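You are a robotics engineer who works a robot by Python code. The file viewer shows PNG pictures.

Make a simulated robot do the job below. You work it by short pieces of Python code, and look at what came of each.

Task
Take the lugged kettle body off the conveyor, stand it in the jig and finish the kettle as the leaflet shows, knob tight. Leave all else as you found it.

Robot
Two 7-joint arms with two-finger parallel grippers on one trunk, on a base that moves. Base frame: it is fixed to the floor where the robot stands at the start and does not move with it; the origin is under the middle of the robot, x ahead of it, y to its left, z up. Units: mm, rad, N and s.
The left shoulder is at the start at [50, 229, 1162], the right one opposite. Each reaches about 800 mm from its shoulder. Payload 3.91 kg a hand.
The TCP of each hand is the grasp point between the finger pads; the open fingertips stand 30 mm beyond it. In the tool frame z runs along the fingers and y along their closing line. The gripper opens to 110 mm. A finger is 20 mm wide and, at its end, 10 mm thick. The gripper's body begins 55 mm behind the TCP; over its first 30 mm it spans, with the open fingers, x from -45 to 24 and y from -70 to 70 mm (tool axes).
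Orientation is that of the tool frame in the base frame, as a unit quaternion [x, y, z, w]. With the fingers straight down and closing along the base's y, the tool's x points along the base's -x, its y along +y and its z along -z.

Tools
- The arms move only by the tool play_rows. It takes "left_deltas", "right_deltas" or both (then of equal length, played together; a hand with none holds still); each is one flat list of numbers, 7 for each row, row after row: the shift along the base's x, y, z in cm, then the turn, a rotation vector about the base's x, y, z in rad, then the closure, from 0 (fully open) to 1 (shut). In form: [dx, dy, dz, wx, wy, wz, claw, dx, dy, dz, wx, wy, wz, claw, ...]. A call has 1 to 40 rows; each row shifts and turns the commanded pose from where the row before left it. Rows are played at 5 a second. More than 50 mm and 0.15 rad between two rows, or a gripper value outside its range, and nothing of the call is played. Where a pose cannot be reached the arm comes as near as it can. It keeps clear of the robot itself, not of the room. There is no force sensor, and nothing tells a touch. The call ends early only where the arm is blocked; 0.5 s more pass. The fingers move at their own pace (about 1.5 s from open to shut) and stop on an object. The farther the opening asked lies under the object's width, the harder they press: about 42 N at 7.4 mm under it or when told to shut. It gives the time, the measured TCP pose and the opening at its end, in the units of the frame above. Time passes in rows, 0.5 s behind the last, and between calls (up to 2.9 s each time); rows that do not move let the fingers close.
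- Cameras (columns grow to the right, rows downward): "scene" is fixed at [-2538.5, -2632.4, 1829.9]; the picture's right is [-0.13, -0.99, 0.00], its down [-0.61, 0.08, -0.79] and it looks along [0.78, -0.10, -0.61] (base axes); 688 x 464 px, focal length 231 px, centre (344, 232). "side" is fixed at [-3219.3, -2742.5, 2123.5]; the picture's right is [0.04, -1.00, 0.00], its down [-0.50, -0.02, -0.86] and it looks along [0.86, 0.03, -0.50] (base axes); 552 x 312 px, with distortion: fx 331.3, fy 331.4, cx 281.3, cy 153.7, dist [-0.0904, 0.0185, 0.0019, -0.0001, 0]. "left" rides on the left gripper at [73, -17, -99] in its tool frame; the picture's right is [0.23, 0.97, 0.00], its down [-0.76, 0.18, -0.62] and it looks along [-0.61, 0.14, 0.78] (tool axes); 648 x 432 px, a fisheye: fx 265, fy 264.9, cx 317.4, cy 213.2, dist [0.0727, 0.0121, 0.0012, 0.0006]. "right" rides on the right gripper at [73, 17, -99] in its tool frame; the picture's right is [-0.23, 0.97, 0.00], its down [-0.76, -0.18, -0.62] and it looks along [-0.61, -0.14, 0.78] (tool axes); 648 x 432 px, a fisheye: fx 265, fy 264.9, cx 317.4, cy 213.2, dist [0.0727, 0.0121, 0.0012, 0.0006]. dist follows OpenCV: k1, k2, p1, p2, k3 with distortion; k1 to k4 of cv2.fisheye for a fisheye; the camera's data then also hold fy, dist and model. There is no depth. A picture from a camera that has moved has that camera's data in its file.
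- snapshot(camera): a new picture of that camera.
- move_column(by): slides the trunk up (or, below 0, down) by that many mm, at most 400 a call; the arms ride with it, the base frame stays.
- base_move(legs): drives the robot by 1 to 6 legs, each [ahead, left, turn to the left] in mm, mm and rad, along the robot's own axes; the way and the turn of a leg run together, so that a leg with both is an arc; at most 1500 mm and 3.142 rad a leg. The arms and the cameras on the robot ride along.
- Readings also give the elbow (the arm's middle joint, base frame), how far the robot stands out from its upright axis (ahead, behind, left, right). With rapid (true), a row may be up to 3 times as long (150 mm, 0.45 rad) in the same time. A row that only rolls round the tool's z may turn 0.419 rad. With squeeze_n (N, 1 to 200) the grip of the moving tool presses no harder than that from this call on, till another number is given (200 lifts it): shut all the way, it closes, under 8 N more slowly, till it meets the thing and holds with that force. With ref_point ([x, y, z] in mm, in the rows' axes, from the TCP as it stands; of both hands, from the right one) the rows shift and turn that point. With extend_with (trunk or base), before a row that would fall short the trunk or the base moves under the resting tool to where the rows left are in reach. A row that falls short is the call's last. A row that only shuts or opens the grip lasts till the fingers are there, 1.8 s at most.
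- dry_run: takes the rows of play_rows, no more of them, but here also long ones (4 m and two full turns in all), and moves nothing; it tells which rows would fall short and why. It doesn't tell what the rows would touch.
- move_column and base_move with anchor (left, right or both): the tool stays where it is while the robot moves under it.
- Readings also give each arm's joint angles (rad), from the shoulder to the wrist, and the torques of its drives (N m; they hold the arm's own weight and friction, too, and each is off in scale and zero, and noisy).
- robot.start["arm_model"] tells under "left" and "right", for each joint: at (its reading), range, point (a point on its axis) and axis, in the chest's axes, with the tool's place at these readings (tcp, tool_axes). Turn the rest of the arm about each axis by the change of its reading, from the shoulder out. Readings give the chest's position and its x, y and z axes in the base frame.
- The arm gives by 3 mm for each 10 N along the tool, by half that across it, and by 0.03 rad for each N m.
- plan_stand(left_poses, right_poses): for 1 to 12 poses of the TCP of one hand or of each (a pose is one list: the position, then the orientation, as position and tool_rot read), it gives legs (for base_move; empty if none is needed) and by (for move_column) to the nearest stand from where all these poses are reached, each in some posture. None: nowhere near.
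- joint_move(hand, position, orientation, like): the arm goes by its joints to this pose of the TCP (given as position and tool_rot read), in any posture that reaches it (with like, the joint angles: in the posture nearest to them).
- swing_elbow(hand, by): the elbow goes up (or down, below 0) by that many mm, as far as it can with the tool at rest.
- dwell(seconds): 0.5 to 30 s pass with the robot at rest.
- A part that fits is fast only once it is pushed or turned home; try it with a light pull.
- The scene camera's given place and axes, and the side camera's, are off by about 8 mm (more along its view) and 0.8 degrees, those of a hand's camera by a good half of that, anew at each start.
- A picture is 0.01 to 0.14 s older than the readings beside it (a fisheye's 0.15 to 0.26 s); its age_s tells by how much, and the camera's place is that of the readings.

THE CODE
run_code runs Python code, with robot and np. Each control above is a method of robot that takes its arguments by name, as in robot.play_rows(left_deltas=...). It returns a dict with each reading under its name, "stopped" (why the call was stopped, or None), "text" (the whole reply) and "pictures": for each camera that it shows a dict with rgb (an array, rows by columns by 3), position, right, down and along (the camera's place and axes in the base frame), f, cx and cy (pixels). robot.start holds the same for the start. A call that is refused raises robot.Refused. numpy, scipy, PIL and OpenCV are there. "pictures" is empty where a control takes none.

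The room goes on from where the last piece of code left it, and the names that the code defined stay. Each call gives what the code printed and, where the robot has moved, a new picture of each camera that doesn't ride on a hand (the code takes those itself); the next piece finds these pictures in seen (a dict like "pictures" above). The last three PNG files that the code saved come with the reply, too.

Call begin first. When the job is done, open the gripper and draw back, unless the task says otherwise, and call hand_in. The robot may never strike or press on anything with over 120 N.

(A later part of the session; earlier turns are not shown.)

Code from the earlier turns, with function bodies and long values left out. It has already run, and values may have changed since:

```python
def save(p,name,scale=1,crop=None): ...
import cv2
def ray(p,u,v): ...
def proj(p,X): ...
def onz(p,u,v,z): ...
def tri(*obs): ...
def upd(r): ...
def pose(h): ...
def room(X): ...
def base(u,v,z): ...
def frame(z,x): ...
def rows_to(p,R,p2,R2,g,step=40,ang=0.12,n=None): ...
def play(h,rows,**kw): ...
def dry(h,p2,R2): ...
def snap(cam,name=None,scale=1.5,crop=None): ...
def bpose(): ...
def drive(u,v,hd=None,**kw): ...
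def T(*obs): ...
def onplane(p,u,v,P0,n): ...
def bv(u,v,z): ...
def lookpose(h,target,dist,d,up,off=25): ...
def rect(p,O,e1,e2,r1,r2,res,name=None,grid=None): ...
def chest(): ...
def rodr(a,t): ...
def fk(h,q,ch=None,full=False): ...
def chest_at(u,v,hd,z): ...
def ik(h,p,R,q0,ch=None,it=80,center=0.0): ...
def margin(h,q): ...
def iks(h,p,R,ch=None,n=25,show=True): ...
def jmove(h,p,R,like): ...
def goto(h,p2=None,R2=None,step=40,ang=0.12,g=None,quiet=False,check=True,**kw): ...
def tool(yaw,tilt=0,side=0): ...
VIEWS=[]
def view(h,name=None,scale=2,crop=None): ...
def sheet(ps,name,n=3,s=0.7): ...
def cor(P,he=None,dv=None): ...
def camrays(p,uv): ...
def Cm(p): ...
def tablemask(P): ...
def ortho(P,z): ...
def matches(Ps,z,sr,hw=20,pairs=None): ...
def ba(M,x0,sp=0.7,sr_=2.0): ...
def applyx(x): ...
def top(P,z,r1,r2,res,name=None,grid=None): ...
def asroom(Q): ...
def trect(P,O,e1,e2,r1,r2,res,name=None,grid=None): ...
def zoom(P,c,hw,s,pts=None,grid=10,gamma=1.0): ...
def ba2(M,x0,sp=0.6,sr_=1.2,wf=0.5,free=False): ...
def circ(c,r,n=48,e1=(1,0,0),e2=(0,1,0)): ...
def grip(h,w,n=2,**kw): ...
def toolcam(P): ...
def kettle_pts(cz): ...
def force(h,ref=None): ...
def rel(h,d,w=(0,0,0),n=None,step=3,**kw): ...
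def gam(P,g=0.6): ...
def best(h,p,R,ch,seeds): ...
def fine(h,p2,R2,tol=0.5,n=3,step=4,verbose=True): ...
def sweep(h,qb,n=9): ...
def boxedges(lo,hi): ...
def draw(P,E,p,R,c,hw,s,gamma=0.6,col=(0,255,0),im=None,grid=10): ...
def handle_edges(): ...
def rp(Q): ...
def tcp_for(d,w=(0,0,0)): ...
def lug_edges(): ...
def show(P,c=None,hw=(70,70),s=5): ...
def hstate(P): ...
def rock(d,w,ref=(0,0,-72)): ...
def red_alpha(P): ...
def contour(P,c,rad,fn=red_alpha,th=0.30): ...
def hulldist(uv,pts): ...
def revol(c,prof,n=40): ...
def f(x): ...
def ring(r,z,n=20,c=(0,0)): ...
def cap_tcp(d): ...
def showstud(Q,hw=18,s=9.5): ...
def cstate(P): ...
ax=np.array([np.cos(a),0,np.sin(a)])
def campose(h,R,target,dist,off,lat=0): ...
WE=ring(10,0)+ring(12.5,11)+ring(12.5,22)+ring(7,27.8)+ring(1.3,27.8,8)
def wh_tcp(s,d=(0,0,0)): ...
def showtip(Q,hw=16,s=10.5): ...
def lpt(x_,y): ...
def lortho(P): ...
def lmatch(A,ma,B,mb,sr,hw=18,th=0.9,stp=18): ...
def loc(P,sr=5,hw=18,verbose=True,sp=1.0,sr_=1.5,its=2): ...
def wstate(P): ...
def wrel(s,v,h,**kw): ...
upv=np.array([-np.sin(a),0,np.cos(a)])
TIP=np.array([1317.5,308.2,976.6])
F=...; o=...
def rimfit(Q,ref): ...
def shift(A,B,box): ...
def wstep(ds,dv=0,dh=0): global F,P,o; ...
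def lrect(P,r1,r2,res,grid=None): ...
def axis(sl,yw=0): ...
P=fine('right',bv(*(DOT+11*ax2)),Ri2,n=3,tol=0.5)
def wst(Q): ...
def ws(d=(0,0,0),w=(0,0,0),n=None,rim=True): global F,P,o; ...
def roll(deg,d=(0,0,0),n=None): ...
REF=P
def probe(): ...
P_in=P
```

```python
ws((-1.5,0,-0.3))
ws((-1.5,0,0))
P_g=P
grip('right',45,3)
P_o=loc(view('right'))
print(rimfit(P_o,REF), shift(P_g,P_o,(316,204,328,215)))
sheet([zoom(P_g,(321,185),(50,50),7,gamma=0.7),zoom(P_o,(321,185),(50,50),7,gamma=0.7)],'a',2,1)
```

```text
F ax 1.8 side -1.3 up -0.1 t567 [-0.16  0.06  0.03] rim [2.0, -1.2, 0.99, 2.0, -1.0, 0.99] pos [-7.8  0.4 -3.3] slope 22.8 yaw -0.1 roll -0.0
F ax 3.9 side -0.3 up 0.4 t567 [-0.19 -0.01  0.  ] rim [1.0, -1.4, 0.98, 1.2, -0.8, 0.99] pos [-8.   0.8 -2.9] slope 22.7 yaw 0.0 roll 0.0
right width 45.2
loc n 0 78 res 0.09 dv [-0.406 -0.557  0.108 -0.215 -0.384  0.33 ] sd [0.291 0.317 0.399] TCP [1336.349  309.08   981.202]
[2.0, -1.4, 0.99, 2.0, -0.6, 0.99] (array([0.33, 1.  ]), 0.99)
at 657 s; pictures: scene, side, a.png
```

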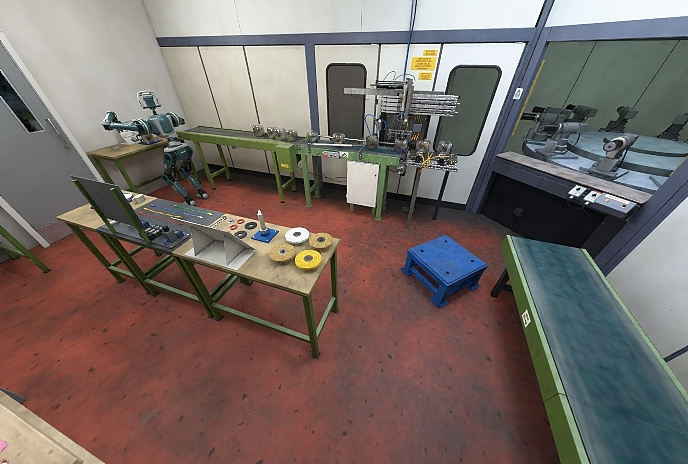

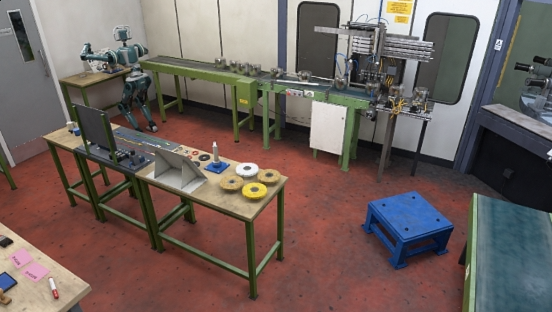

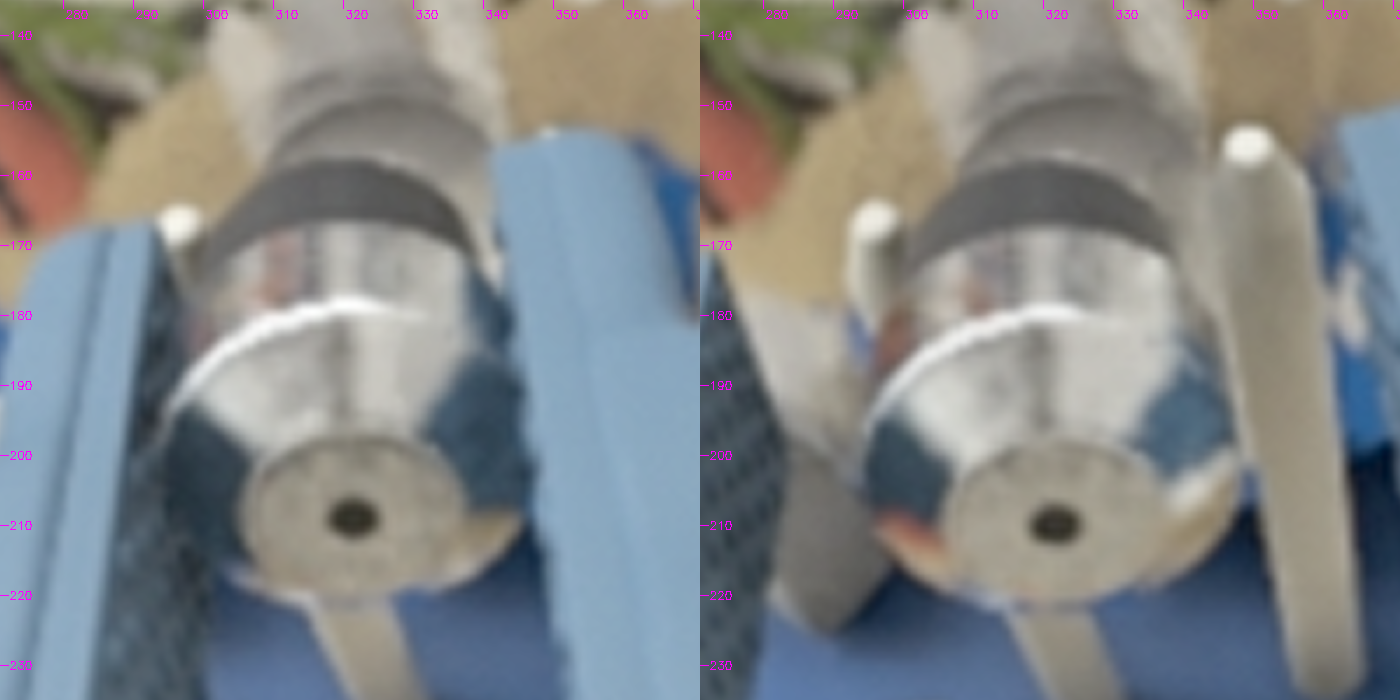

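```python
wrel(60,0,0,step=10)
P1=loc(view('right'))
print(len(VIEWS))
for i,Q in enumerate(VIEWS):
    if i<len(VIEWS)-150: continue
    p_,R_=Q['tcp']; d_=np.linalg.norm(room(p_)-TIP)
    if d_>45: print(i,Q['hand'],np.round(room(p_)),'z',np.round(room(R_.apply([0,0,1])),2),'x',np.round(room(R_.apply([1,0,0])),2),'w',Q['w'],np.round(Q['q'],2))
```

```text
loc n 10 87 res 0.09 dv [-0.266  0.335 -0.636 -0.661  0.014 -0.11 ] sd [0.274 0.253 0.313] TCP [1391.124  309.249 1003.233]
242
92 left [1089.  311. 1030.] z [ 0.17 -0.   -0.98] x [-0.98 -0.   -0.17] w 39.6 [ 1.66  0.26 -1.44  1.23 -1.44  1.6   2.57]
93 right [1588.  298.  931.] z [ 0.09  0.15 -0.98] x [0.49 0.85 0.17] w 49.6 [ 1.43  1.15 -1.42  1.36 -1.75  1.45  0.74]
94 right [1610.  327.  905.] z [-0.08  0.03 -1.  ] x [ 0.94 -0.34 -0.08] w 49.6 [ 1.37  0.94 -1.31  0.87 -1.64  1.55  1.83]
95 right [1599.  335.  900.] z [ 0.08 -0.03 -1.  ] x [-0.94  0.34 -0.08] w 49.6 [ 1.43  0.87 -1.47  0.87 -1.72  1.54 -1.22]
96 right [1306.  273. 1033.] z [-0.    0.39 -0.92] x [0.   0.92 0.39] w 49.6 [ 1.62  0.84 -1.37  1.92 -1.81  1.59  1.06]
97 right [1358.  265.  980.] z [-0.77  0.56 -0.31] x [-0.63 -0.56  0.55] w 49.6 [ 0.68  1.35 -0.87  1.93 -0.76  0.46 -2.08]
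98 right [1420.  300. 1020.] z [-0.93  0.   -0.38] x [-0.38  0.    0.93] w 49.6 [ 1.19  1.   -1.03  1.12 -0.66  1.56 -1.46]
99 right [1616.  335.  891.] z [ 0.  0. -1.] x [-0.97  0.25  0.  ] w 39.5 [ 1.4   0.88 -1.42  0.78 -1.66  1.51 -1.42]
100 right [1615.  338.  883.] z [ 0.   -0.01 -1.  ] x [-0.97  0.26 -0.  ] w 39.5 [ 1.39  0.86 -1.42  0.74 -1.66  1.5  -1.42]
101 right [1615.  338.  884.] z [-0.  0. -1.] x [-0.97  0.25  0.  ] w 39.5 [ 1.39  0.87 -1.42  0.76 -1.66  1.49 -1.42]
102 right [1616.  335.  859.] z [-0.  0. -1.] x [-0.97  0.25  0.  ] w 39.5 [ 1.35  0.85 -1.42  0.73 -1.66  1.45 -1.44]
103 right [1616.  335.  859.] z [-0.  0. -1.] x [-0.97  0.25  0.  ] w 23.3 [ 1.35  0.85 -1.42  0.73 -1.66  1.45 -1.44]
104 right [1615.  335.  911.] z [-0. -0. -1.] x [-0.97  0.26  0.  ] w 23.3 [ 1.44  0.88 -1.41  0.79 -1.67  1.55 -1.41]
105 right [1387.  311. 1003.] z [-0.92  0.   -0.38] x [-0.38 -0.    0.92] w 23.3 [ 1.12  0.94 -0.99  1.14 -0.73  1.49 -1.46]
106 right [1366.  305.  994.] z [-0.92  0.   -0.38] x [-0.38 -0.    0.92] w 23.3 [ 1.08  0.94 -0.99  1.22 -0.73  1.42 -1.44]
107 right [1360.  308.  993.] z [-0.93  0.   -0.38] x [-0.38 -0.    0.93] w 23.3 [ 1.08  0.93 -0.99  1.22 -0.74  1.41 -1.44]
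162 right [1400.  308. 1008.] z [-0.93 -0.   -0.38] x [-0.38 -0.    0.93] w 50.4 [ 1.13  0.95 -0.98  1.12 -0.72  1.53 -1.47]
163 right [1369.  255.  981.] z [-0.69  0.67 -0.28] x [-0.7  -0.51  0.5 ] w 50.4 [ 0.52  1.43 -0.79  2.03 -0.71  0.25 -2.17]
164 right [1394.  308.  994.] z [-0.97 -0.02 -0.25] x [-0.25 -0.    0.97] w 50.4 [ 1.06  0.91 -0.96  1.05 -0.61  1.55 -1.56]
165 right [1376.  310.  990.] z [-0.97 -0.01 -0.24] x [-0.24 -0.    0.97] w 50.4 [ 1.04  0.9  -0.96  1.1  -0.61  1.49 -1.54]
166 right [1375.  309.  988.] z [-0.97 -0.02 -0.24] x [-0.24 -0.    0.97] w 50.4 [ 1.04  0.89 -0.96  1.09 -0.62  1.5  -1.55]
241 right [1392.  310. 1002.] z [-0.92  0.   -0.39] x [-0.39 -0.    0.92] w 45.2 [ 1.14  0.95 -1.02  1.14 -0.72  1.49 -1.46]
at 659 s; pictures: scene, side
```

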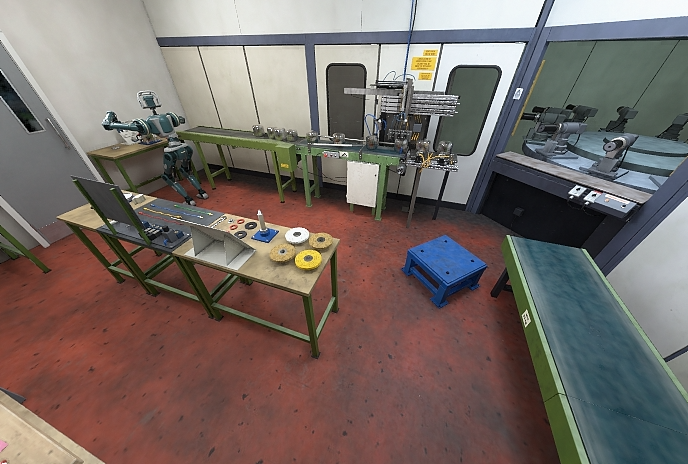

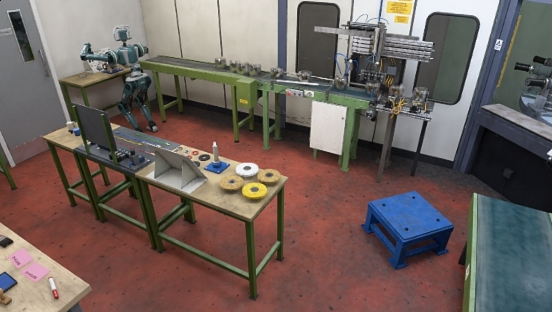

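```python
goto('right',*VIEWS[162]['tcp'])
P1=loc(view('right'))
goto('right',*VIEWS[163]['tcp'],step=15,ang=0.08)
P2=loc(view('right'))
A_=loc(VIEWS[163]);B_=loc(VIEWS[97])
c=proj(P2,bv(*TIP))[0];print(c)
sheet([zoom(B_,proj(B_,bv(*TIP))[0],(55,45),6,gamma=0.7),zoom(A_,proj(A_,bv(*TIP))[0],(55,45),6,gamma=0.7),zoom(P2,c,(55,45),6,gamma=0.7)],'a',3,1)
```

```text
right room [1397.955  308.196 1007.6  ] err [-1.878 -0.036 -0.7  ] rot err 0.003 w 45.2 q [ 1.15  0.96 -1.01  1.13 -0.7   1.52 -1.46]
loc n 12 91 res 0.07 dv [-0.372  0.92   0.448  0.875  1.315 -0.804] sd [0.274 0.248 0.305] TCP [1398.243  307.638 1009.791]
right room [1371.941  253.398  983.1  ] err [ 3.211 -1.983  2.5  ] rot err 0.003 w 45.2 q [ 0.56  1.44 -0.83  2.04 -0.68  0.25 -2.2 ]
loc n 9 116 res 0.15 dv [ 0.81  -0.17   0.924 -0.908 -0.743 -0.41 ] sd [0.291 0.273 0.416] TCP [1370.726  253.552  982.149]
loc n 10 123 res 0.14 dv [-0.12   0.281  0.964 -0.752 -0.664  0.685] sd [0.301 0.279 0.414] TCP [1369.08   255.329  980.92 ]
loc n 2 128 res 0.14 dv [ 0.554  0.752 -0.914 -1.832 -0.753  0.119] sd [0.397 0.38  0.424] TCP [1357.614  265.054  981.071]
[340.27 129.35]
at 664 s; pictures: scene, side, a.png
```

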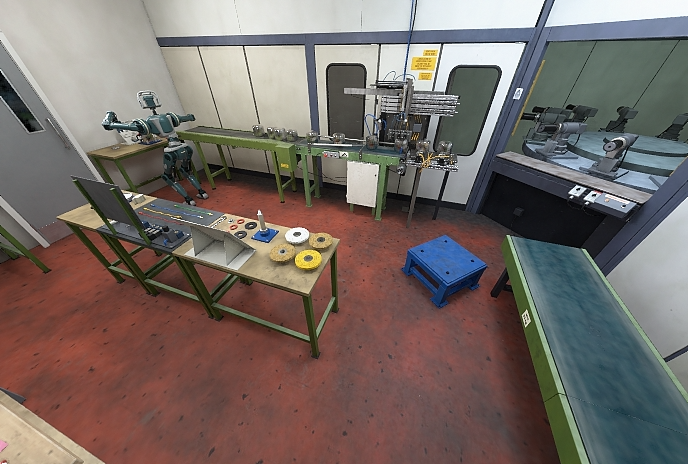

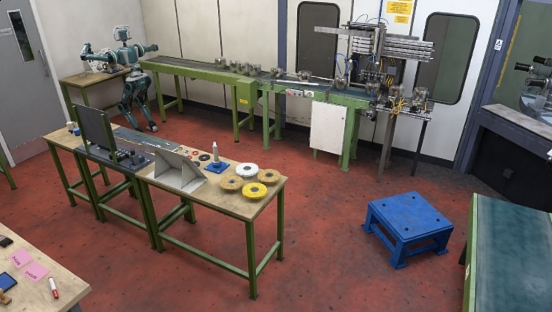

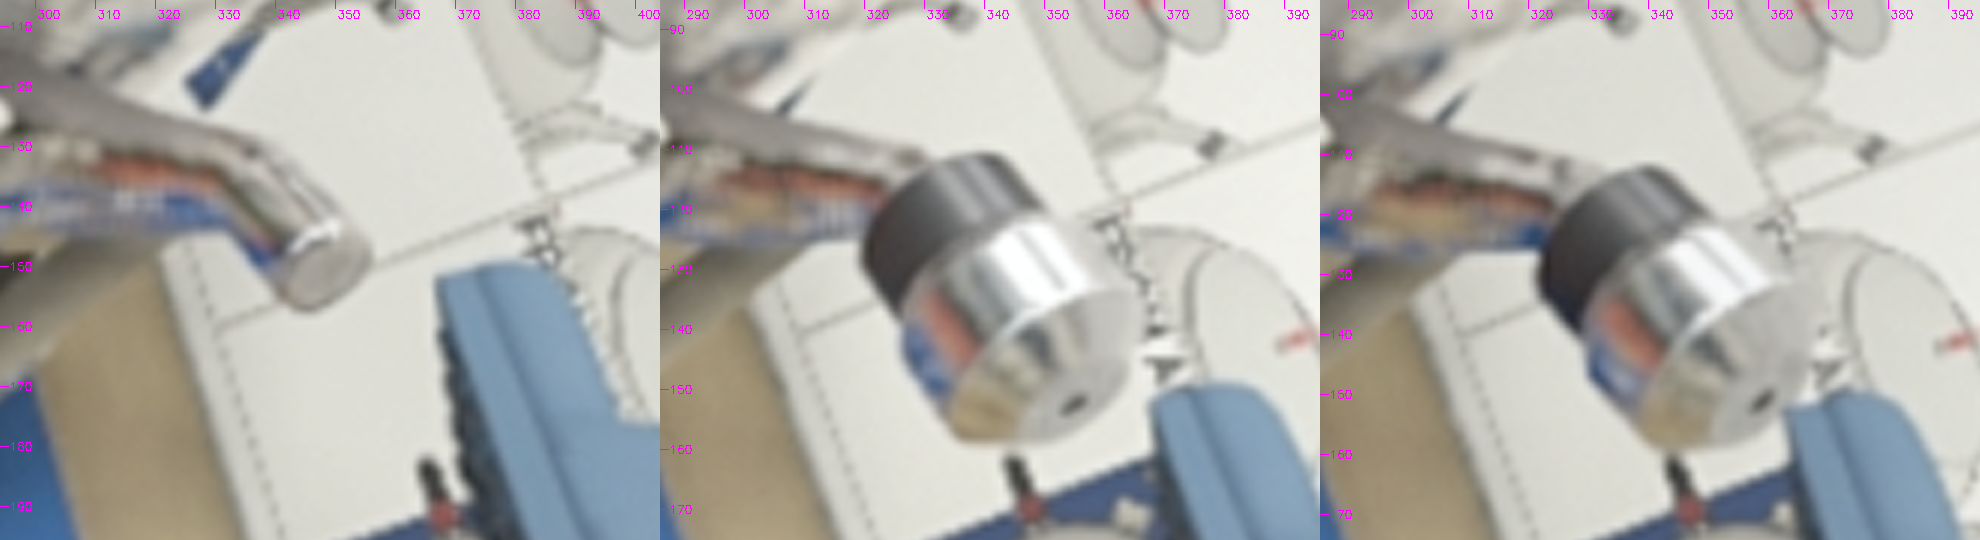

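```python
def dotc(Q,c,r=4):
    g=cv2.cvtColor(Q['rgb'],cv2.COLOR_RGB2GRAY).astype(float);x0,y0=int(round(c[0])),int(round(c[1]))
    s=g[y0-r:y0+r+1,x0-r:x0+r+1];w=np.clip(np.percentile(s,60)-s-10,0,None);yy,xx=np.mgrid[-r:r+1,-r:r+1]
    return x0+(w*xx).sum()/w.sum(),y0+(w*yy).sum()/w.sum()
A1=loc(VIEWS[162],verbose=False)
g1=proj(P1,bv(1335.7,307.8,982))[0];g0=proj(A1,bv(1335.7,307.8,979.9))[0]
d1=dotc(P1,dotc(P1,g1,6));d2=dotc(P2,(359,151));print(g1,d1,d2)
print('now',T((P1,*d1),(P2,*d2)))
e1=dotc(A1,dotc(A1,g0,6));e2=dotc(A_,(355,152));print('before',T((A1,*e1),(A_,*e2)))
print(rimfit(P1,A1))
print(type(WE),len(WE),WE[:2])
sheet([zoom(A1,g0-[0,15],(40,40),8,gamma=0.7),zoom(P1,g1-[0,15],(40,40),8,gamma=0.7)],'a',2,1)
```

```text
[321.018 148.895] (np.float64(323.3810994441013), np.float64(148.76405188387895)) (np.float64(359.3876319758673), np.float64(151.48567119155354))
now (array([1337.02 ,  309.423,  982.68 ]), [0.3, 0.3])
before (array([1335.469,  307.99 ,  979.58 ]), [0.1, 0.1])
[1.4, -1.4, 0.98, 1.2, -1.2, 0.98]
<class 'list'> 88 [(array([10.,  0.,  0.]), array([9.511, 3.09 , 0.   ])), (array([9.511, 3.09 , 0.   ]), array([8.09 , 5.878, 0.   ]))]
at 664 s; pictures: a.png
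```

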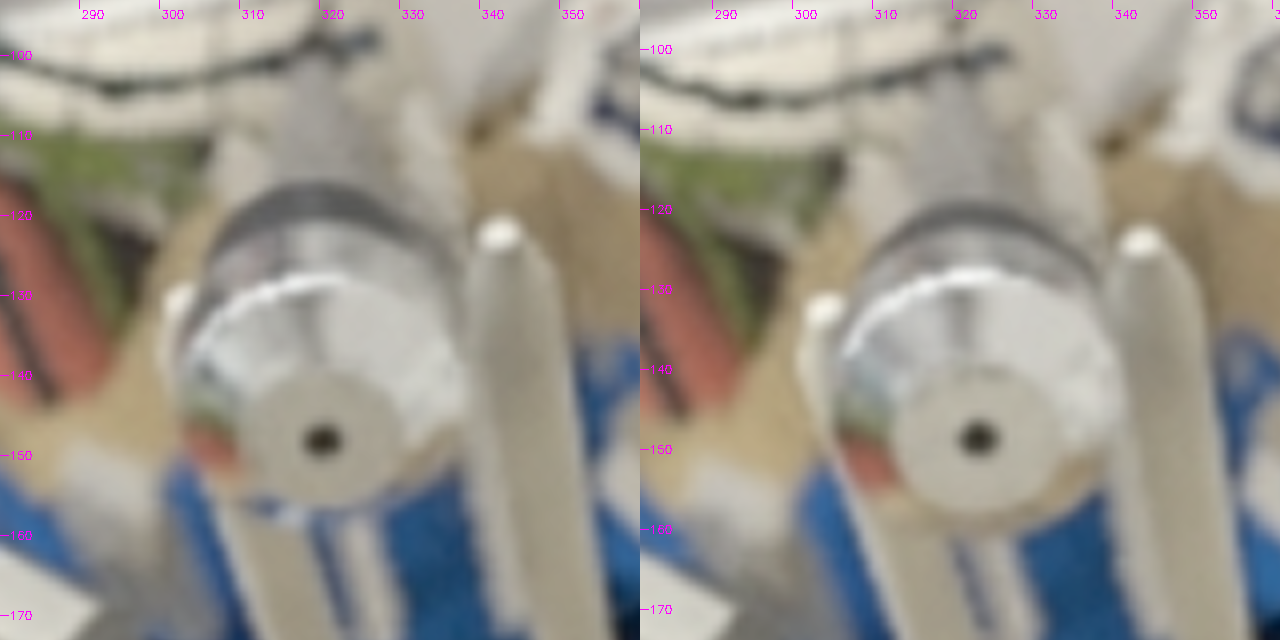

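```python
DOT=np.array([1337.0,309.4,982.7])
goto('right',*VIEWS[162]['tcp'],step=15,ang=0.08)
Rg_=P_o['true'][1]
tg=DOT+8*ax   # TCP; fingertips 30 further => 22 mm behind the dot
goto('right',bv(*(tg+35*ax)),Rg_,step=10)
P=fine('right',bv(*(tg+35*ax)),Rg_,n=2)
wrel(-35,0,0,step=6)
P=fine('right',bv(*tg),Rg_,n=2)
save(zoom(P,(321,185),(70,60),6,gamma=0.7),'a')
```

```text
right room [1398.758  307.924 1010.2  ] err [-1.075 -0.308  1.9  ] rot err 0.004 w 45.2 q [ 1.13  0.95 -0.99  1.12 -0.71  1.52 -1.47]
right room [1375.744  311.608  996.3  ] err [-1.125  2.208 -2.508] rot err 0.008 w 45.2 q [ 1.1   0.93 -1.    1.17 -0.74  1.45 -1.46]
  fine [1376.091  310.218  996.783] d [ 0.778 -0.818  2.025] w [-4.784 -3.99   0.278] dv [-0.5 -0.7  0.1 -0.3  0.2  0.2]
  fine [1376.516  309.339  999.332] d [ 0.352  0.061 -0.524] w [ 3.943 -0.507  1.117] dv [-0.4 -0.3  0.1 -0.1 -0.1  0.5]
  fine [1377.45   309.62   998.021] d [-0.581 -0.22   0.787] w [ 3.74  -0.575  1.451] dv [-0.1 -0.5 -0.  -0.2  0.1  0.3]
  fine [1344.842  309.397  984.838] d [-0.424  0.003  0.859] w [ 2.411 -0.57   1.52 ] dv [-0.  -0.3  0.3 -0.3 -0.4  0.5]
  fine [1344.75   309.264  986.377] d [-0.332  0.136 -0.68 ] w [3.178 0.862 2.66 ] dv [ 0.7 -0.7 -0.7 -0.6 -0.1 -0.1]
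  fine [1345.172  309.719  986.389] d [-0.755 -0.319 -0.692] w [-4.386 -2.687 -6.626] dv [ 0.6  0.4  0.5  0.4 -0.  -0.5]
Traceback (most recent call last):
  File "code118", line 10, in <module>
    save(zoom(P,(321,185),(70,60),6,gamma=0.7),'a')
    ~~~~^^^^^^^^^^^^^^^^^^^^^^^^^^^^^^^^^^^^^^^^^^^
  File "code1", line 11, in save
    im.save(name)
    ~~~~~~~^^^^^^
ValueError: unknown file extension:
at 675 s; pictures: scene, side
```

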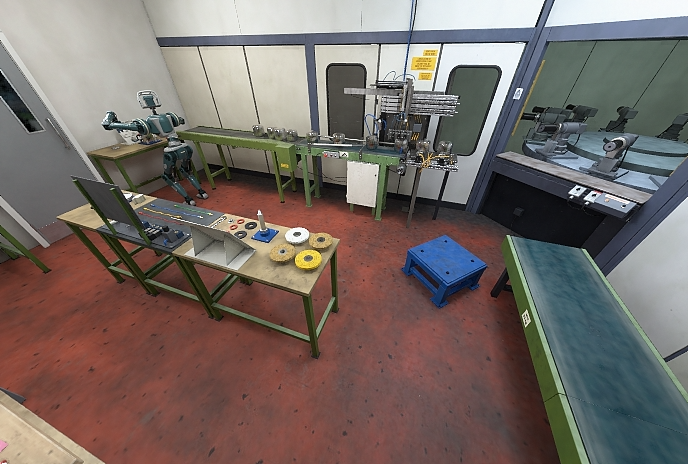

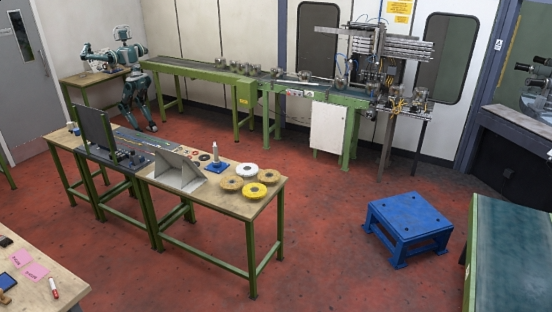

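```python
Pa=P;t0=force('right')
grip('right',0,2,squeeze_n=6);grip('right',0,2,squeeze_n=200)
P=loc(view('right'));pt,Rt=P['true']
wp=Rt.inv().apply(bv(*(DOT-27.8*ax))-pt);print('wp',wp)
print(force('right',t0));W0=P;Pb=P
for d_ in (2.5,-2.5,-2.5,2.5):
    roll(d_,n=2);print('    t7',force('right')[6],'rim',rimfit(P,W0))
sheet([zoom(Pa,(321,185),(70,60),5,gamma=0.7),zoom(P,(321,185),(70,60),5,gamma=0.7)],'a',2,1)
```

```text
right width 24.3
right width 23.3
loc n 0 90 res 0.09 dv [ 0.425 -0.165 -0.627 -0.489 -0.247 -0.377] sd [0.285 0.294 0.386] TCP [1345.132  309.704  985.296]
wp [ 1.262 -0.181 36.297]
[-0.5  0.3 -0.2]
F ax -0.3 side -0.1 up -0.3 t567 [-0.06 -0.08 -0.01] rim  pos [ 2.3  1.1 -1.8] slope 23.1 yaw 0.2 roll 1.8
    t7 0.03 rim [0.6, 0.0, 0.99, 0.4, 0.6, 0.99]
F ax -1.0 side -0.7 up -0.8 t567 [ 0.12 -0.06 -0.03] rim  pos [ 2.4  1.2 -1.5] slope 23.1 yaw 0.1 roll -0.6
    t7 0.01 rim [0.0, 0.6, 0.99, 0.0, 0.0, 0.99]
F ax -0.0 side 1.3 up -0.9 t567 [ 0.14 -0.03 -0.02] rim  pos [ 2.1  1.1 -1.7] slope 23.1 yaw -0.1 roll -3.1
    t7 0.02 rim [0.6, 0.2, 0.99, 0.2, -0.8, 0.99]
F ax 1.4 side 1.5 up -1.1 t567 [0.22 0.09 0.  ] rim  pos [ 2.1  1.1 -0.9] slope 23.2 yaw 0.0 roll -0.6
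    t7 0.04 rim [-0.4, 0.2, 1.0, -1.0, 0.0, 1.0]
at 682 s; pictures: scene, side, a.png
```

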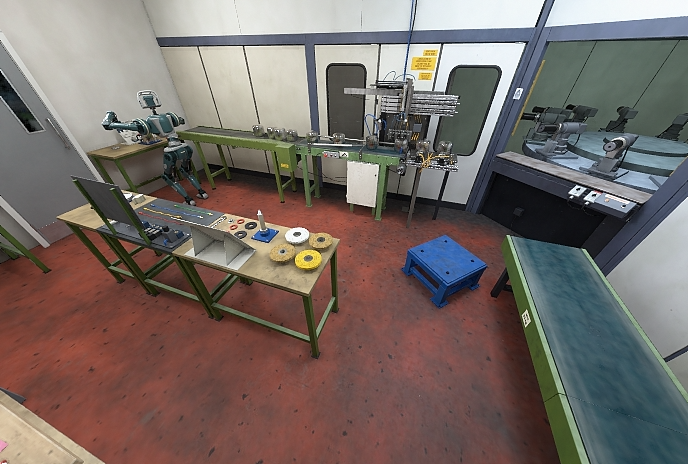

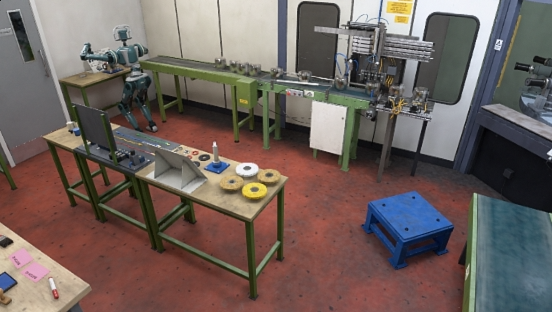

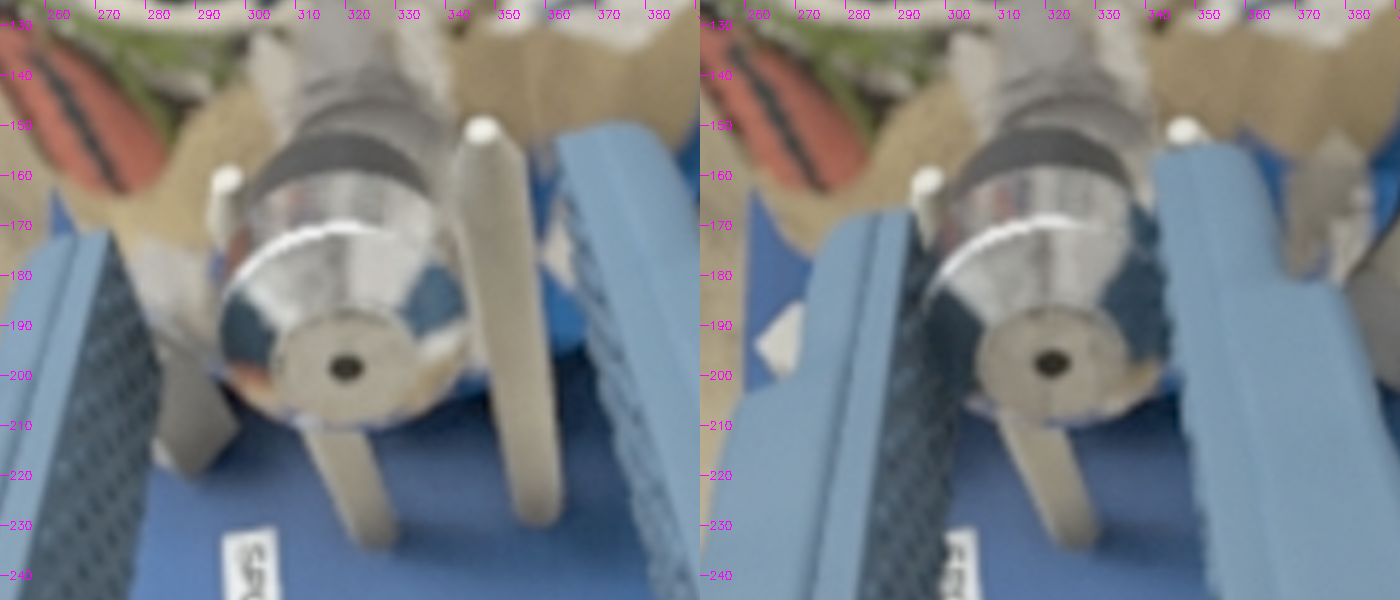

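```python
W0=P;Pb=P
def yawp(deg):
    ws((0,0,0),upv*np.radians(deg),n=2,rim=False);print('    rim',rimfit(P,W0),'dot',shift(Pb,P,(315,192,327,203)))
for d_ in (1.5,1.5,1.5):
    yawp(d_)
    if abs(F[1])>5: break
Py=P
sheet([zoom(Pb,(321,150),(90,80),4,gamma=0.7),zoom(P,(321,150),(90,80),4,gamma=0.7)],'a',2,1)
```

```text
F ax 1.4 side 2.0 up -0.1 t567 [ 0.08  0.63 -0.04] rim  pos [ 1.9  1.9 -1.7] slope 23.2 yaw 1.1 roll -0.5
    rim [0.6, 0.2, 0.99, 0.8, 0.6, 0.99] dot (array([-0.17,  0.17]), 1.0)
F ax -0.4 side 3.1 up 0.4 t567 [ 0.04  0.9  -0.04] rim  pos [ 2.6  2.1 -1.6] slope 23.3 yaw 2.3 roll -0.6
    rim [0.2, -0.2, 0.98, 0.8, 1.0, 0.99] dot (array([-0.5,  0. ]), 0.99)
F ax 1.2 side 3.7 up -0.5 t567 [ 0.14  1.09 -0.02] rim  pos [ 3.   2.9 -1.8] slope 23.2 yaw 3.9 roll -0.8
    rim [0.8, -1.0, 0.99, 1.4, 1.6, 0.97] dot (array([-0.67,  0.17]), 0.99)
at 686 s; pictures: scene, side, a.png
```

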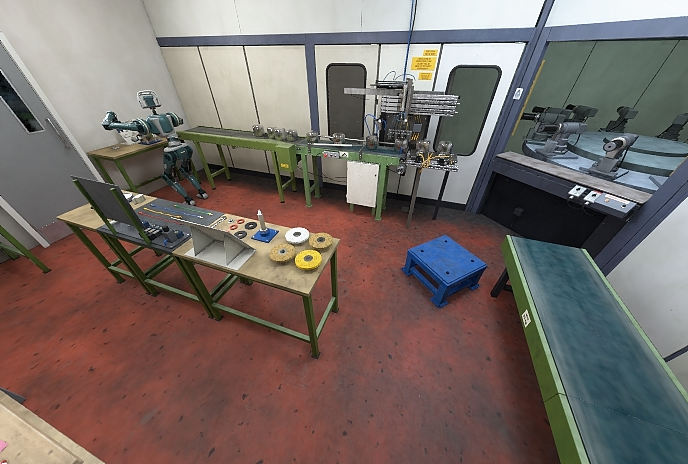

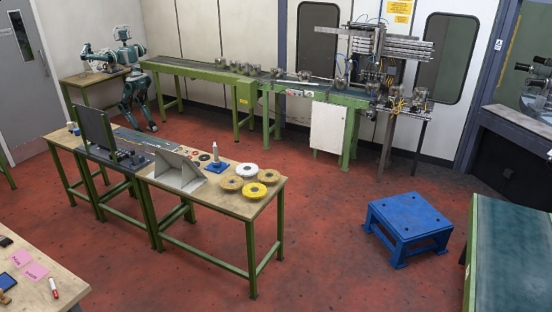

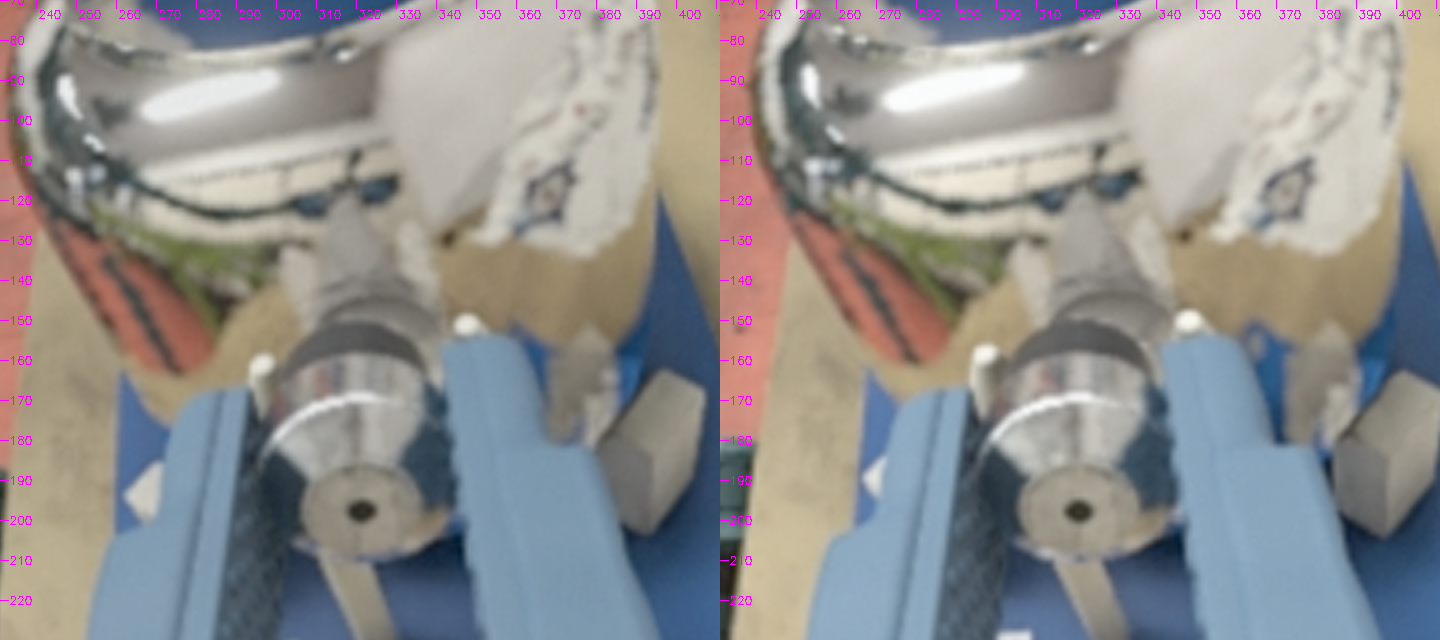

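```python
for d_ in (-2.25,-2.25,-1.5,-1.5,-1.5):
    yawp(d_)
    if abs(F[1])>6: break
Pz=P
sheet([zoom(Py,(321,170),(50,50),7,gamma=0.7),zoom(P,(321,170),(50,50),7,gamma=0.7)],'a',2,1)
```

```text
F ax 2.0 side 0.0 up -0.9 t567 [ 0.14 -0.15 -0.02] rim  pos [ 3.2  0.4 -1.5] slope 23.2 yaw 2.5 roll -0.6
    rim [0.8, -1.2, 0.98, 1.0, 0.0, 0.99] dot (array([-0.67,  0.17]), 0.99)
F ax -1.1 side -1.8 up -1.5 t567 [ 0.2  -0.41  0.  ] rim  pos [ 2.4  0.8 -1. ] slope 23.5 yaw 0.6 roll -0.6
    rim [0.6, 1.0, 0.99, 0.2, 1.0, 0.99] dot (array([-0.33,  0.17]), 1.0)
F ax -0.2 side -1.1 up -0.9 t567 [ 0.15 -0.62 -0.03] rim  pos [ 2.3  0.6 -1.2] slope 23.3 yaw -0.8 roll -0.6
    rim [0.0, 2.8, 0.99, 0.4, 1.6, 0.99] dot (array([-0.33,  0.17]), 1.0)
F ax -0.0 side -2.5 up -0.5 t567 [ 0.03 -0.92  0.03] rim  pos [ 1.8 -0.6 -1.8] slope 23.2 yaw -2.5 roll -0.6
    rim [1.2, 3.2, 0.99, 1.2, 0.2, 0.98] dot (array([0.17, 0.33]), 1.0)
F ax -0.9 side -5.3 up 0.0 t567 [-0.07 -1.18  0.04] rim  pos [ 2.  -0.1 -1.2] slope 23.4 yaw -3.5 roll -0.5
    rim [0.2, 3.8, 0.98, 0.4, 0.2, 0.97] dot (array([0.5 , 0.17]), 0.99)
at 692 s; pictures: scene, side, a.png
```

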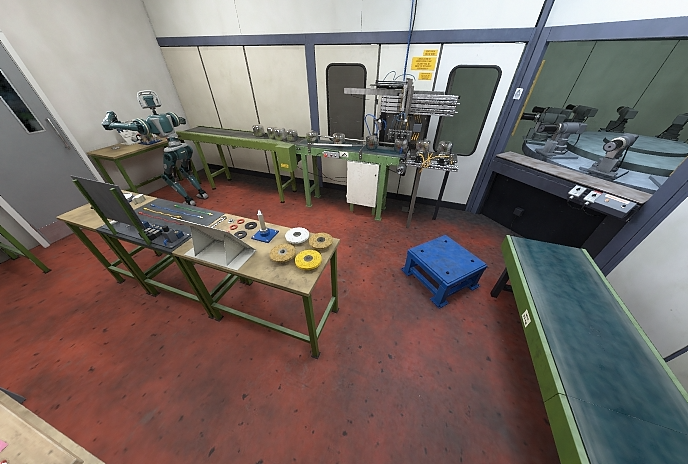

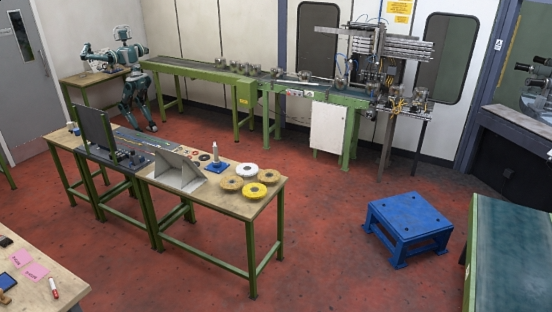

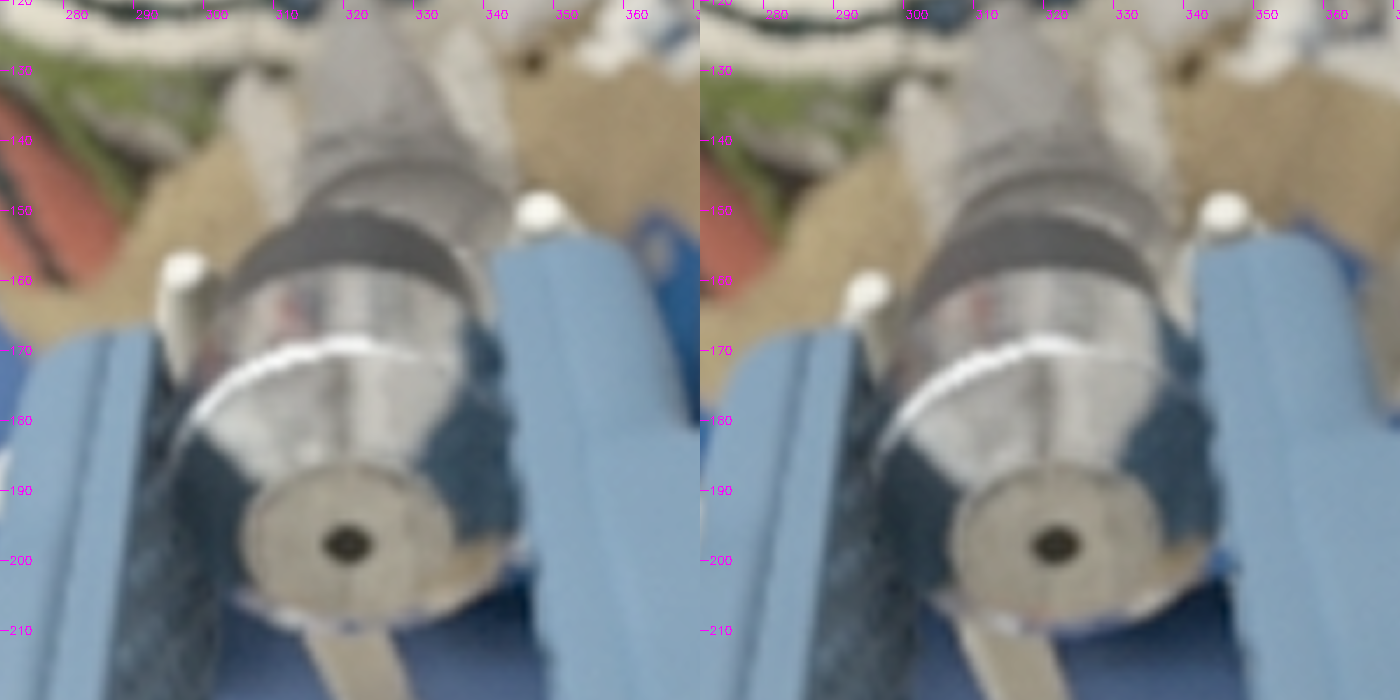

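```python
yawp(2.0);yawp(2.0)
W0=P;Pb=P;P_s=P
for k in range(5):
    ws((1.3,0,0),rim=False);print('    rim',rimfit(P,W0),'dot',shift(Pb,P,(315,192,327,203)),'spout',shift(Pb,P,(306,132,340,149)))
    if F@ax<-5: break
sheet([zoom(Pb,(321,170),(50,50),7,gamma=0.7),zoom(P,(321,170),(50,50),7,gamma=0.7)],'a',2,1)
```

```text
F ax -0.1 side 0.2 up -0.6 t567 [ 0.14 -0.12  0.  ] rim  pos [ 2.3  1.1 -1.6] slope 23.4 yaw -2.9 roll -0.7
    rim [1.2, 3.4, 0.99, 1.2, 1.0, 0.98] dot (array([0.5 , 0.17]), 1.0)
F ax 0.6 side 0.1 up -0.8 t567 [ 0.15  0.23 -0.04] rim  pos [ 2.4  2.  -1.4] slope 23.3 yaw -1.1 roll -0.5
    rim [0.8, 3.6, 0.98, 1.0, 2.0, 0.99] dot (array([0.17, 0.33]), 1.0)
F ax -2.4 side 1.9 up -1.9 t567 [0.38 0.08 0.01] rim  pos [ 4.3  1.  -1.4] slope 23.4 yaw -0.8 roll -0.6
    rim [1.4, -1.6, 1.0, 1.0, -1.2, 1.0] dot (array([0., 0.]), 1.0) spout (array([ 0.67, -0.17]), 0.97)
F ax -3.4 side -1.1 up -2.0 t567 [ 0.45 -0.18  0.01] rim  pos [ 5.   1.8 -1.6] slope 23.5 yaw -0.6 roll -0.6
    rim [2.8, -2.2, 0.99, 1.8, -1.0, 0.99] dot (array([0., 0.]), 1.0) spout (array([0.33, 0.  ]), 0.97)
F ax -4.6 side 0.7 up -3.1 t567 [ 0.66 -0.1   0.01] rim  pos [ 5.2  1.2 -0.8] slope 23.6 yaw -0.6 roll -0.6
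    rim [1.6, -2.4, 0.99, 0.8, -1.6, 0.99] dot (array([0., 0.]), 1.0) spout (array([0.5, 0. ]), 0.97)
F ax 1.1 side 0.7 up -0.5 t567 [0.19 0.02 0.  ] rim  pos [ 8.1  1.3 -1. ] slope 23.3 yaw -0.8 roll -0.5
    rim [1.8, -2.6, 0.98, 1.6, -1.6, 0.99] dot (array([0., 0.]), 1.0) spout (array([ 0.5 , -0.83]), 0.97)
F ax -1.2 side 0.2 up -2.2 t567 [ 0.27 -0.06 -0.01] rim  pos [ 9.5  2.2 -1.2] slope 23.2 yaw -0.7 roll -0.6
    rim [2.0, -2.2, 0.98, 1.8, -1.2, 0.99] dot (array([0., 0.]), 1.0) spout (array([-0.17, -1.5 ]), 0.97)
at 702 s; pictures: scene, side, a.png
```

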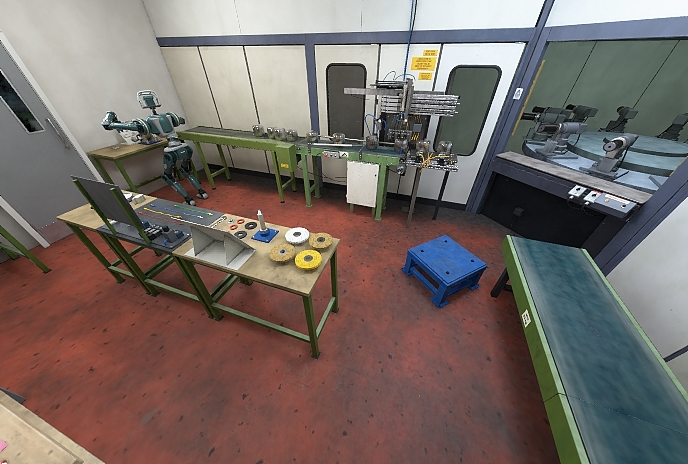

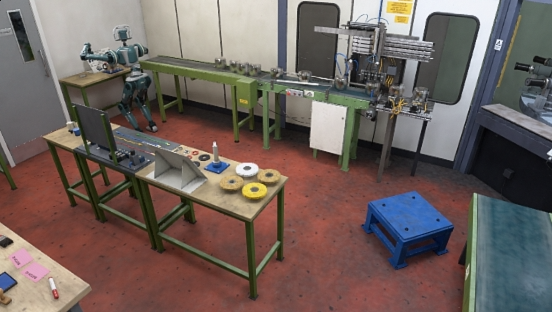

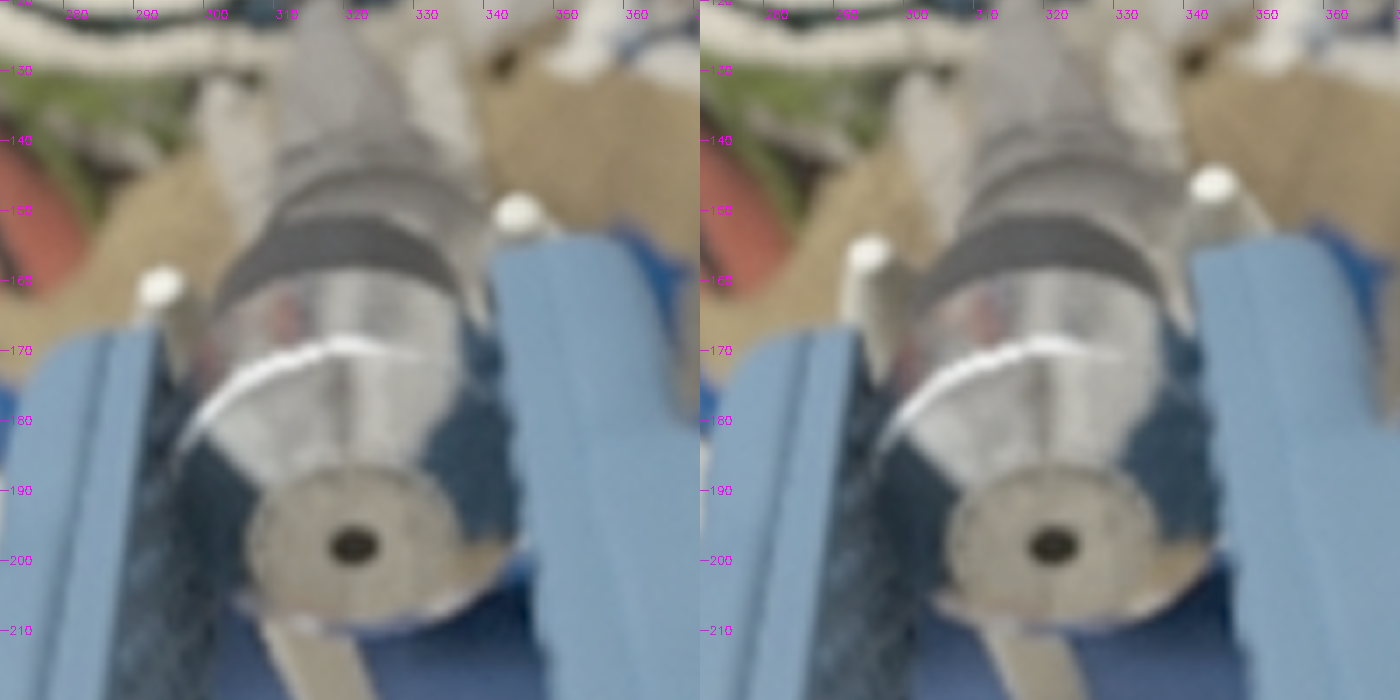

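```python
LOG=[]
def stp(d):
    ws(d,rim=False);r_=rimfit(P,W0);s_=shift(Pb,P,(306,132,340,149));d_=shift(Pb,P,(315,192,327,203));print('    rim',r_,'dot',d_[0],'spout',s_[0]);LOG.append((o.copy(),F@ax,r_,s_[0],P))
for k in range(12):
    stp((-1.0,np.clip(-0.25*F[1],-0.5,0.5)*0,0))
    if F@ax>9: break
```

```text
F ax 0.9 side 0.8 up -0.8 t567 [ 0.2  -0.02  0.  ] rim  pos [ 7.8  1.2 -1.9] slope 23.3 yaw -0.8 roll -0.6
    rim [2.8, -2.4, 0.98, 2.8, -1.6, 1.0] dot [0. 0.] spout [ 0.5  -0.83]
F ax 0.1 side 2.0 up -0.6 t567 [ 0.17  0.03 -0.01] rim  pos [ 7.1  1.2 -1.6] slope 23.3 yaw -0.7 roll -0.6
    rim [2.2, -2.0, 0.99, 2.4, -1.6, 0.99] dot [0. 0.] spout [ 0.67 -0.33]
F ax 0.4 side 1.0 up -1.0 t567 [ 0.2  -0.03 -0.01] rim  pos [ 6.   1.8 -1.5] slope 23.3 yaw -0.7 roll -0.6
    rim [2.8, -1.8, 0.98, 2.4, -1.4, 0.99] dot [0. 0.] spout [0.33 0.17]
F ax -0.1 side -1.1 up -0.8 t567 [ 0.2 -0.1  0. ] rim  pos [ 5.   2.3 -1.4] slope 23.3 yaw -0.7 roll -0.5
    rim [2.2, -2.4, 0.98, 2.0, -1.0, 0.99] dot [0. 0.] spout [-0.17  0.83]
F ax 0.1 side 1.5 up -0.7 t567 [ 0.2  -0.04 -0.01] rim  pos [ 4.1  1.9 -1.2] slope 23.3 yaw -0.7 roll -0.5
    rim [2.0, -2.8, 0.98, 1.8, -1.4, 0.99] dot [0. 0.] spout [0.17 1.33]
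F ax 0.7 side 1.5 up -0.5 t567 [ 0.14 -0.02 -0.02] rim  pos [ 3.8  1.6 -1.1] slope 23.3 yaw -0.7 roll -0.5
    rim [1.8, -2.6, 0.98, 1.4, -1.4, 0.99] dot [0. 0.] spout [0.33 1.33]
F ax 1.1 side 1.2 up -0.1 t567 [0.06 0.   0.  ] rim  pos [ 2.4  1.9 -1.4] slope 23.3 yaw -0.7 roll -0.5
    rim [0.8, -2.2, 0.99, 1.0, -1.2, 0.99] dot [0. 0.] spout [0. 1.]
F ax 0.9 side 1.4 up -0.2 t567 [ 0.13  0.01 -0.02] rim  pos [ 1.6  1.4 -1.4] slope 23.2 yaw -0.7 roll -0.6
    rim [0.6, -2.4, 0.99, 0.6, -1.4, 1.0] dot [0. 0.] spout [0.5 1. ]
F ax 1.7 side 1.7 up 0.8 t567 [-0.16  0.09  0.  ] rim  pos [ 1.3  1.1 -1.5] slope 23.1 yaw -0.7 roll -0.6
    rim [-0.2, -2.0, 0.99, 0.0, -1.4, 0.99] dot [-0.17  0.  ] spout [0.5 0.5]
F ax 1.6 side 1.6 up 0.4 t567 [-0.01  0.03 -0.01] rim  pos [ 0.1  0.2 -1. ] slope 23.2 yaw -0.7 roll -0.5
    rim [-1.8, -2.4, 0.99, -1.4, -1.8, 1.0] dot [-0.17  0.  ] spout [1.17 0.17]
F ax 2.2 side -0.2 up 1.2 t567 [-0.16 -0.01 -0.01] rim  pos [-0.1  0.8 -1.1] slope 23.2 yaw -0.7 roll -0.6
    rim [-1.8, -2.4, 0.99, -1.6, -1.6, 1.0] dot [-0.17  0.  ] spout [0.67 0.17]
F ax 3.9 side -0.6 up 0.6 t567 [-0.09 -0.04  0.  ] rim  pos [-0.2  1.2 -1.4] slope 23.2 yaw -0.8 roll -0.6
    rim [-1.4, -2.4, 0.99, -1.2, -1.4, 0.99] dot [-0.17  0.  ] spout [0.33 0.  ]
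at 714 s; pictures: scene, side
```

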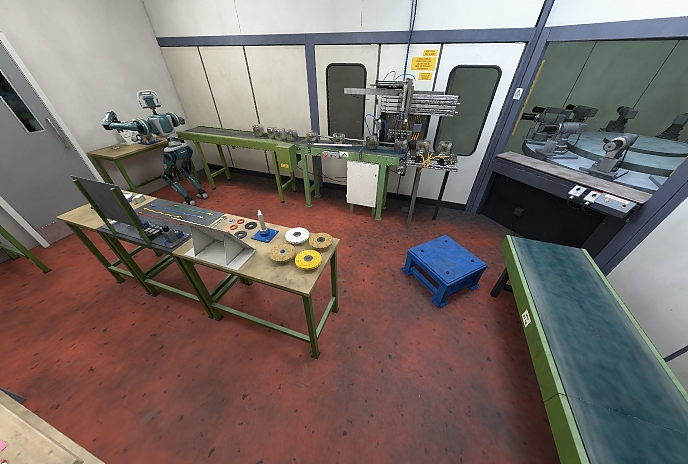

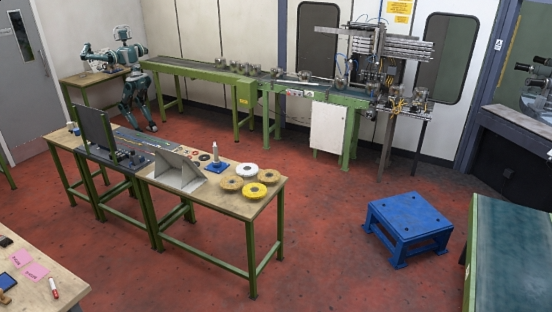

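```python
acc=np.zeros(3)
for k in range(8):
    d=np.array([-1.6,np.clip(0.15*F[1],-0.5,0.5),np.clip(0.1*(F@upv-1),-0.4,0.4)]);acc+=d
    stp(d)
    if F@ax>19: break
print(acc)
```

```text
F ax 7.1 side -2.5 up 1.1 t567 [-0.27 -0.28 -0.01] rim  pos [-0.2  1.6 -1.5] slope 23.1 yaw -0.7 roll -0.6
    rim [-1.6, -2.6, 0.98, -1.4, -1.2, 1.0] dot [-0.17  0.  ] spout [0.   0.17]
F ax 9.6 side 1.9 up 1.7 t567 [-0.32  0.13 -0.01] rim  pos [-0.5  1.5 -1.4] slope 23.0 yaw -1.1 roll -0.6
    rim [-1.6, -2.4, 0.99, -1.6, -1.4, 0.99] dot [-0.17  0.  ] spout [-0.5   0.33]
F ax 11.6 side -1.2 up 1.1 t567 [-0.29 -0.15  0.  ] rim  pos [-0.6  1.6 -1.3] slope 23.1 yaw -1.0 roll -0.6
    rim [-1.8, -2.0, 0.99, -1.6, -1.4, 0.99] dot [-0.17  0.  ] spout [-0.5   0.33]
F ax 15.9 side 1.1 up 1.4 t567 [-0.31  0.01 -0.02] rim  pos [-0.5  1.9 -1.4] slope 23.0 yaw -1.1 roll -0.7
    rim [-1.6, -2.2, 0.98, -1.4, -1.4, 0.99] dot [-0.17  0.  ] spout [-0.67  0.67]
F ax 17.6 side -0.6 up 0.6 t567 [-0.35 -0.26  0.  ] rim  pos [-0.6  2.  -0.9] slope 23.0 yaw -1.0 roll -0.7
    rim [-1.8, -2.2, 0.98, -2.0, -1.4, 0.99] dot [-0.17  0.  ] spout [-0.83  0.83]
F ax 19.1 side -0.1 up 1.8 t567 [-0.44 -0.2   0.  ] rim  pos [-1.   1.7 -0.3] slope 23.0 yaw -1.2 roll -0.7
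    rim [-2.0, -2.6, 0.99, -3.0, -1.6, 0.99] dot [-0.17  0.  ] spout [-1.  1.]
[-9.6   -0.285  0.055]
at 720 s; pictures: scene, side
```

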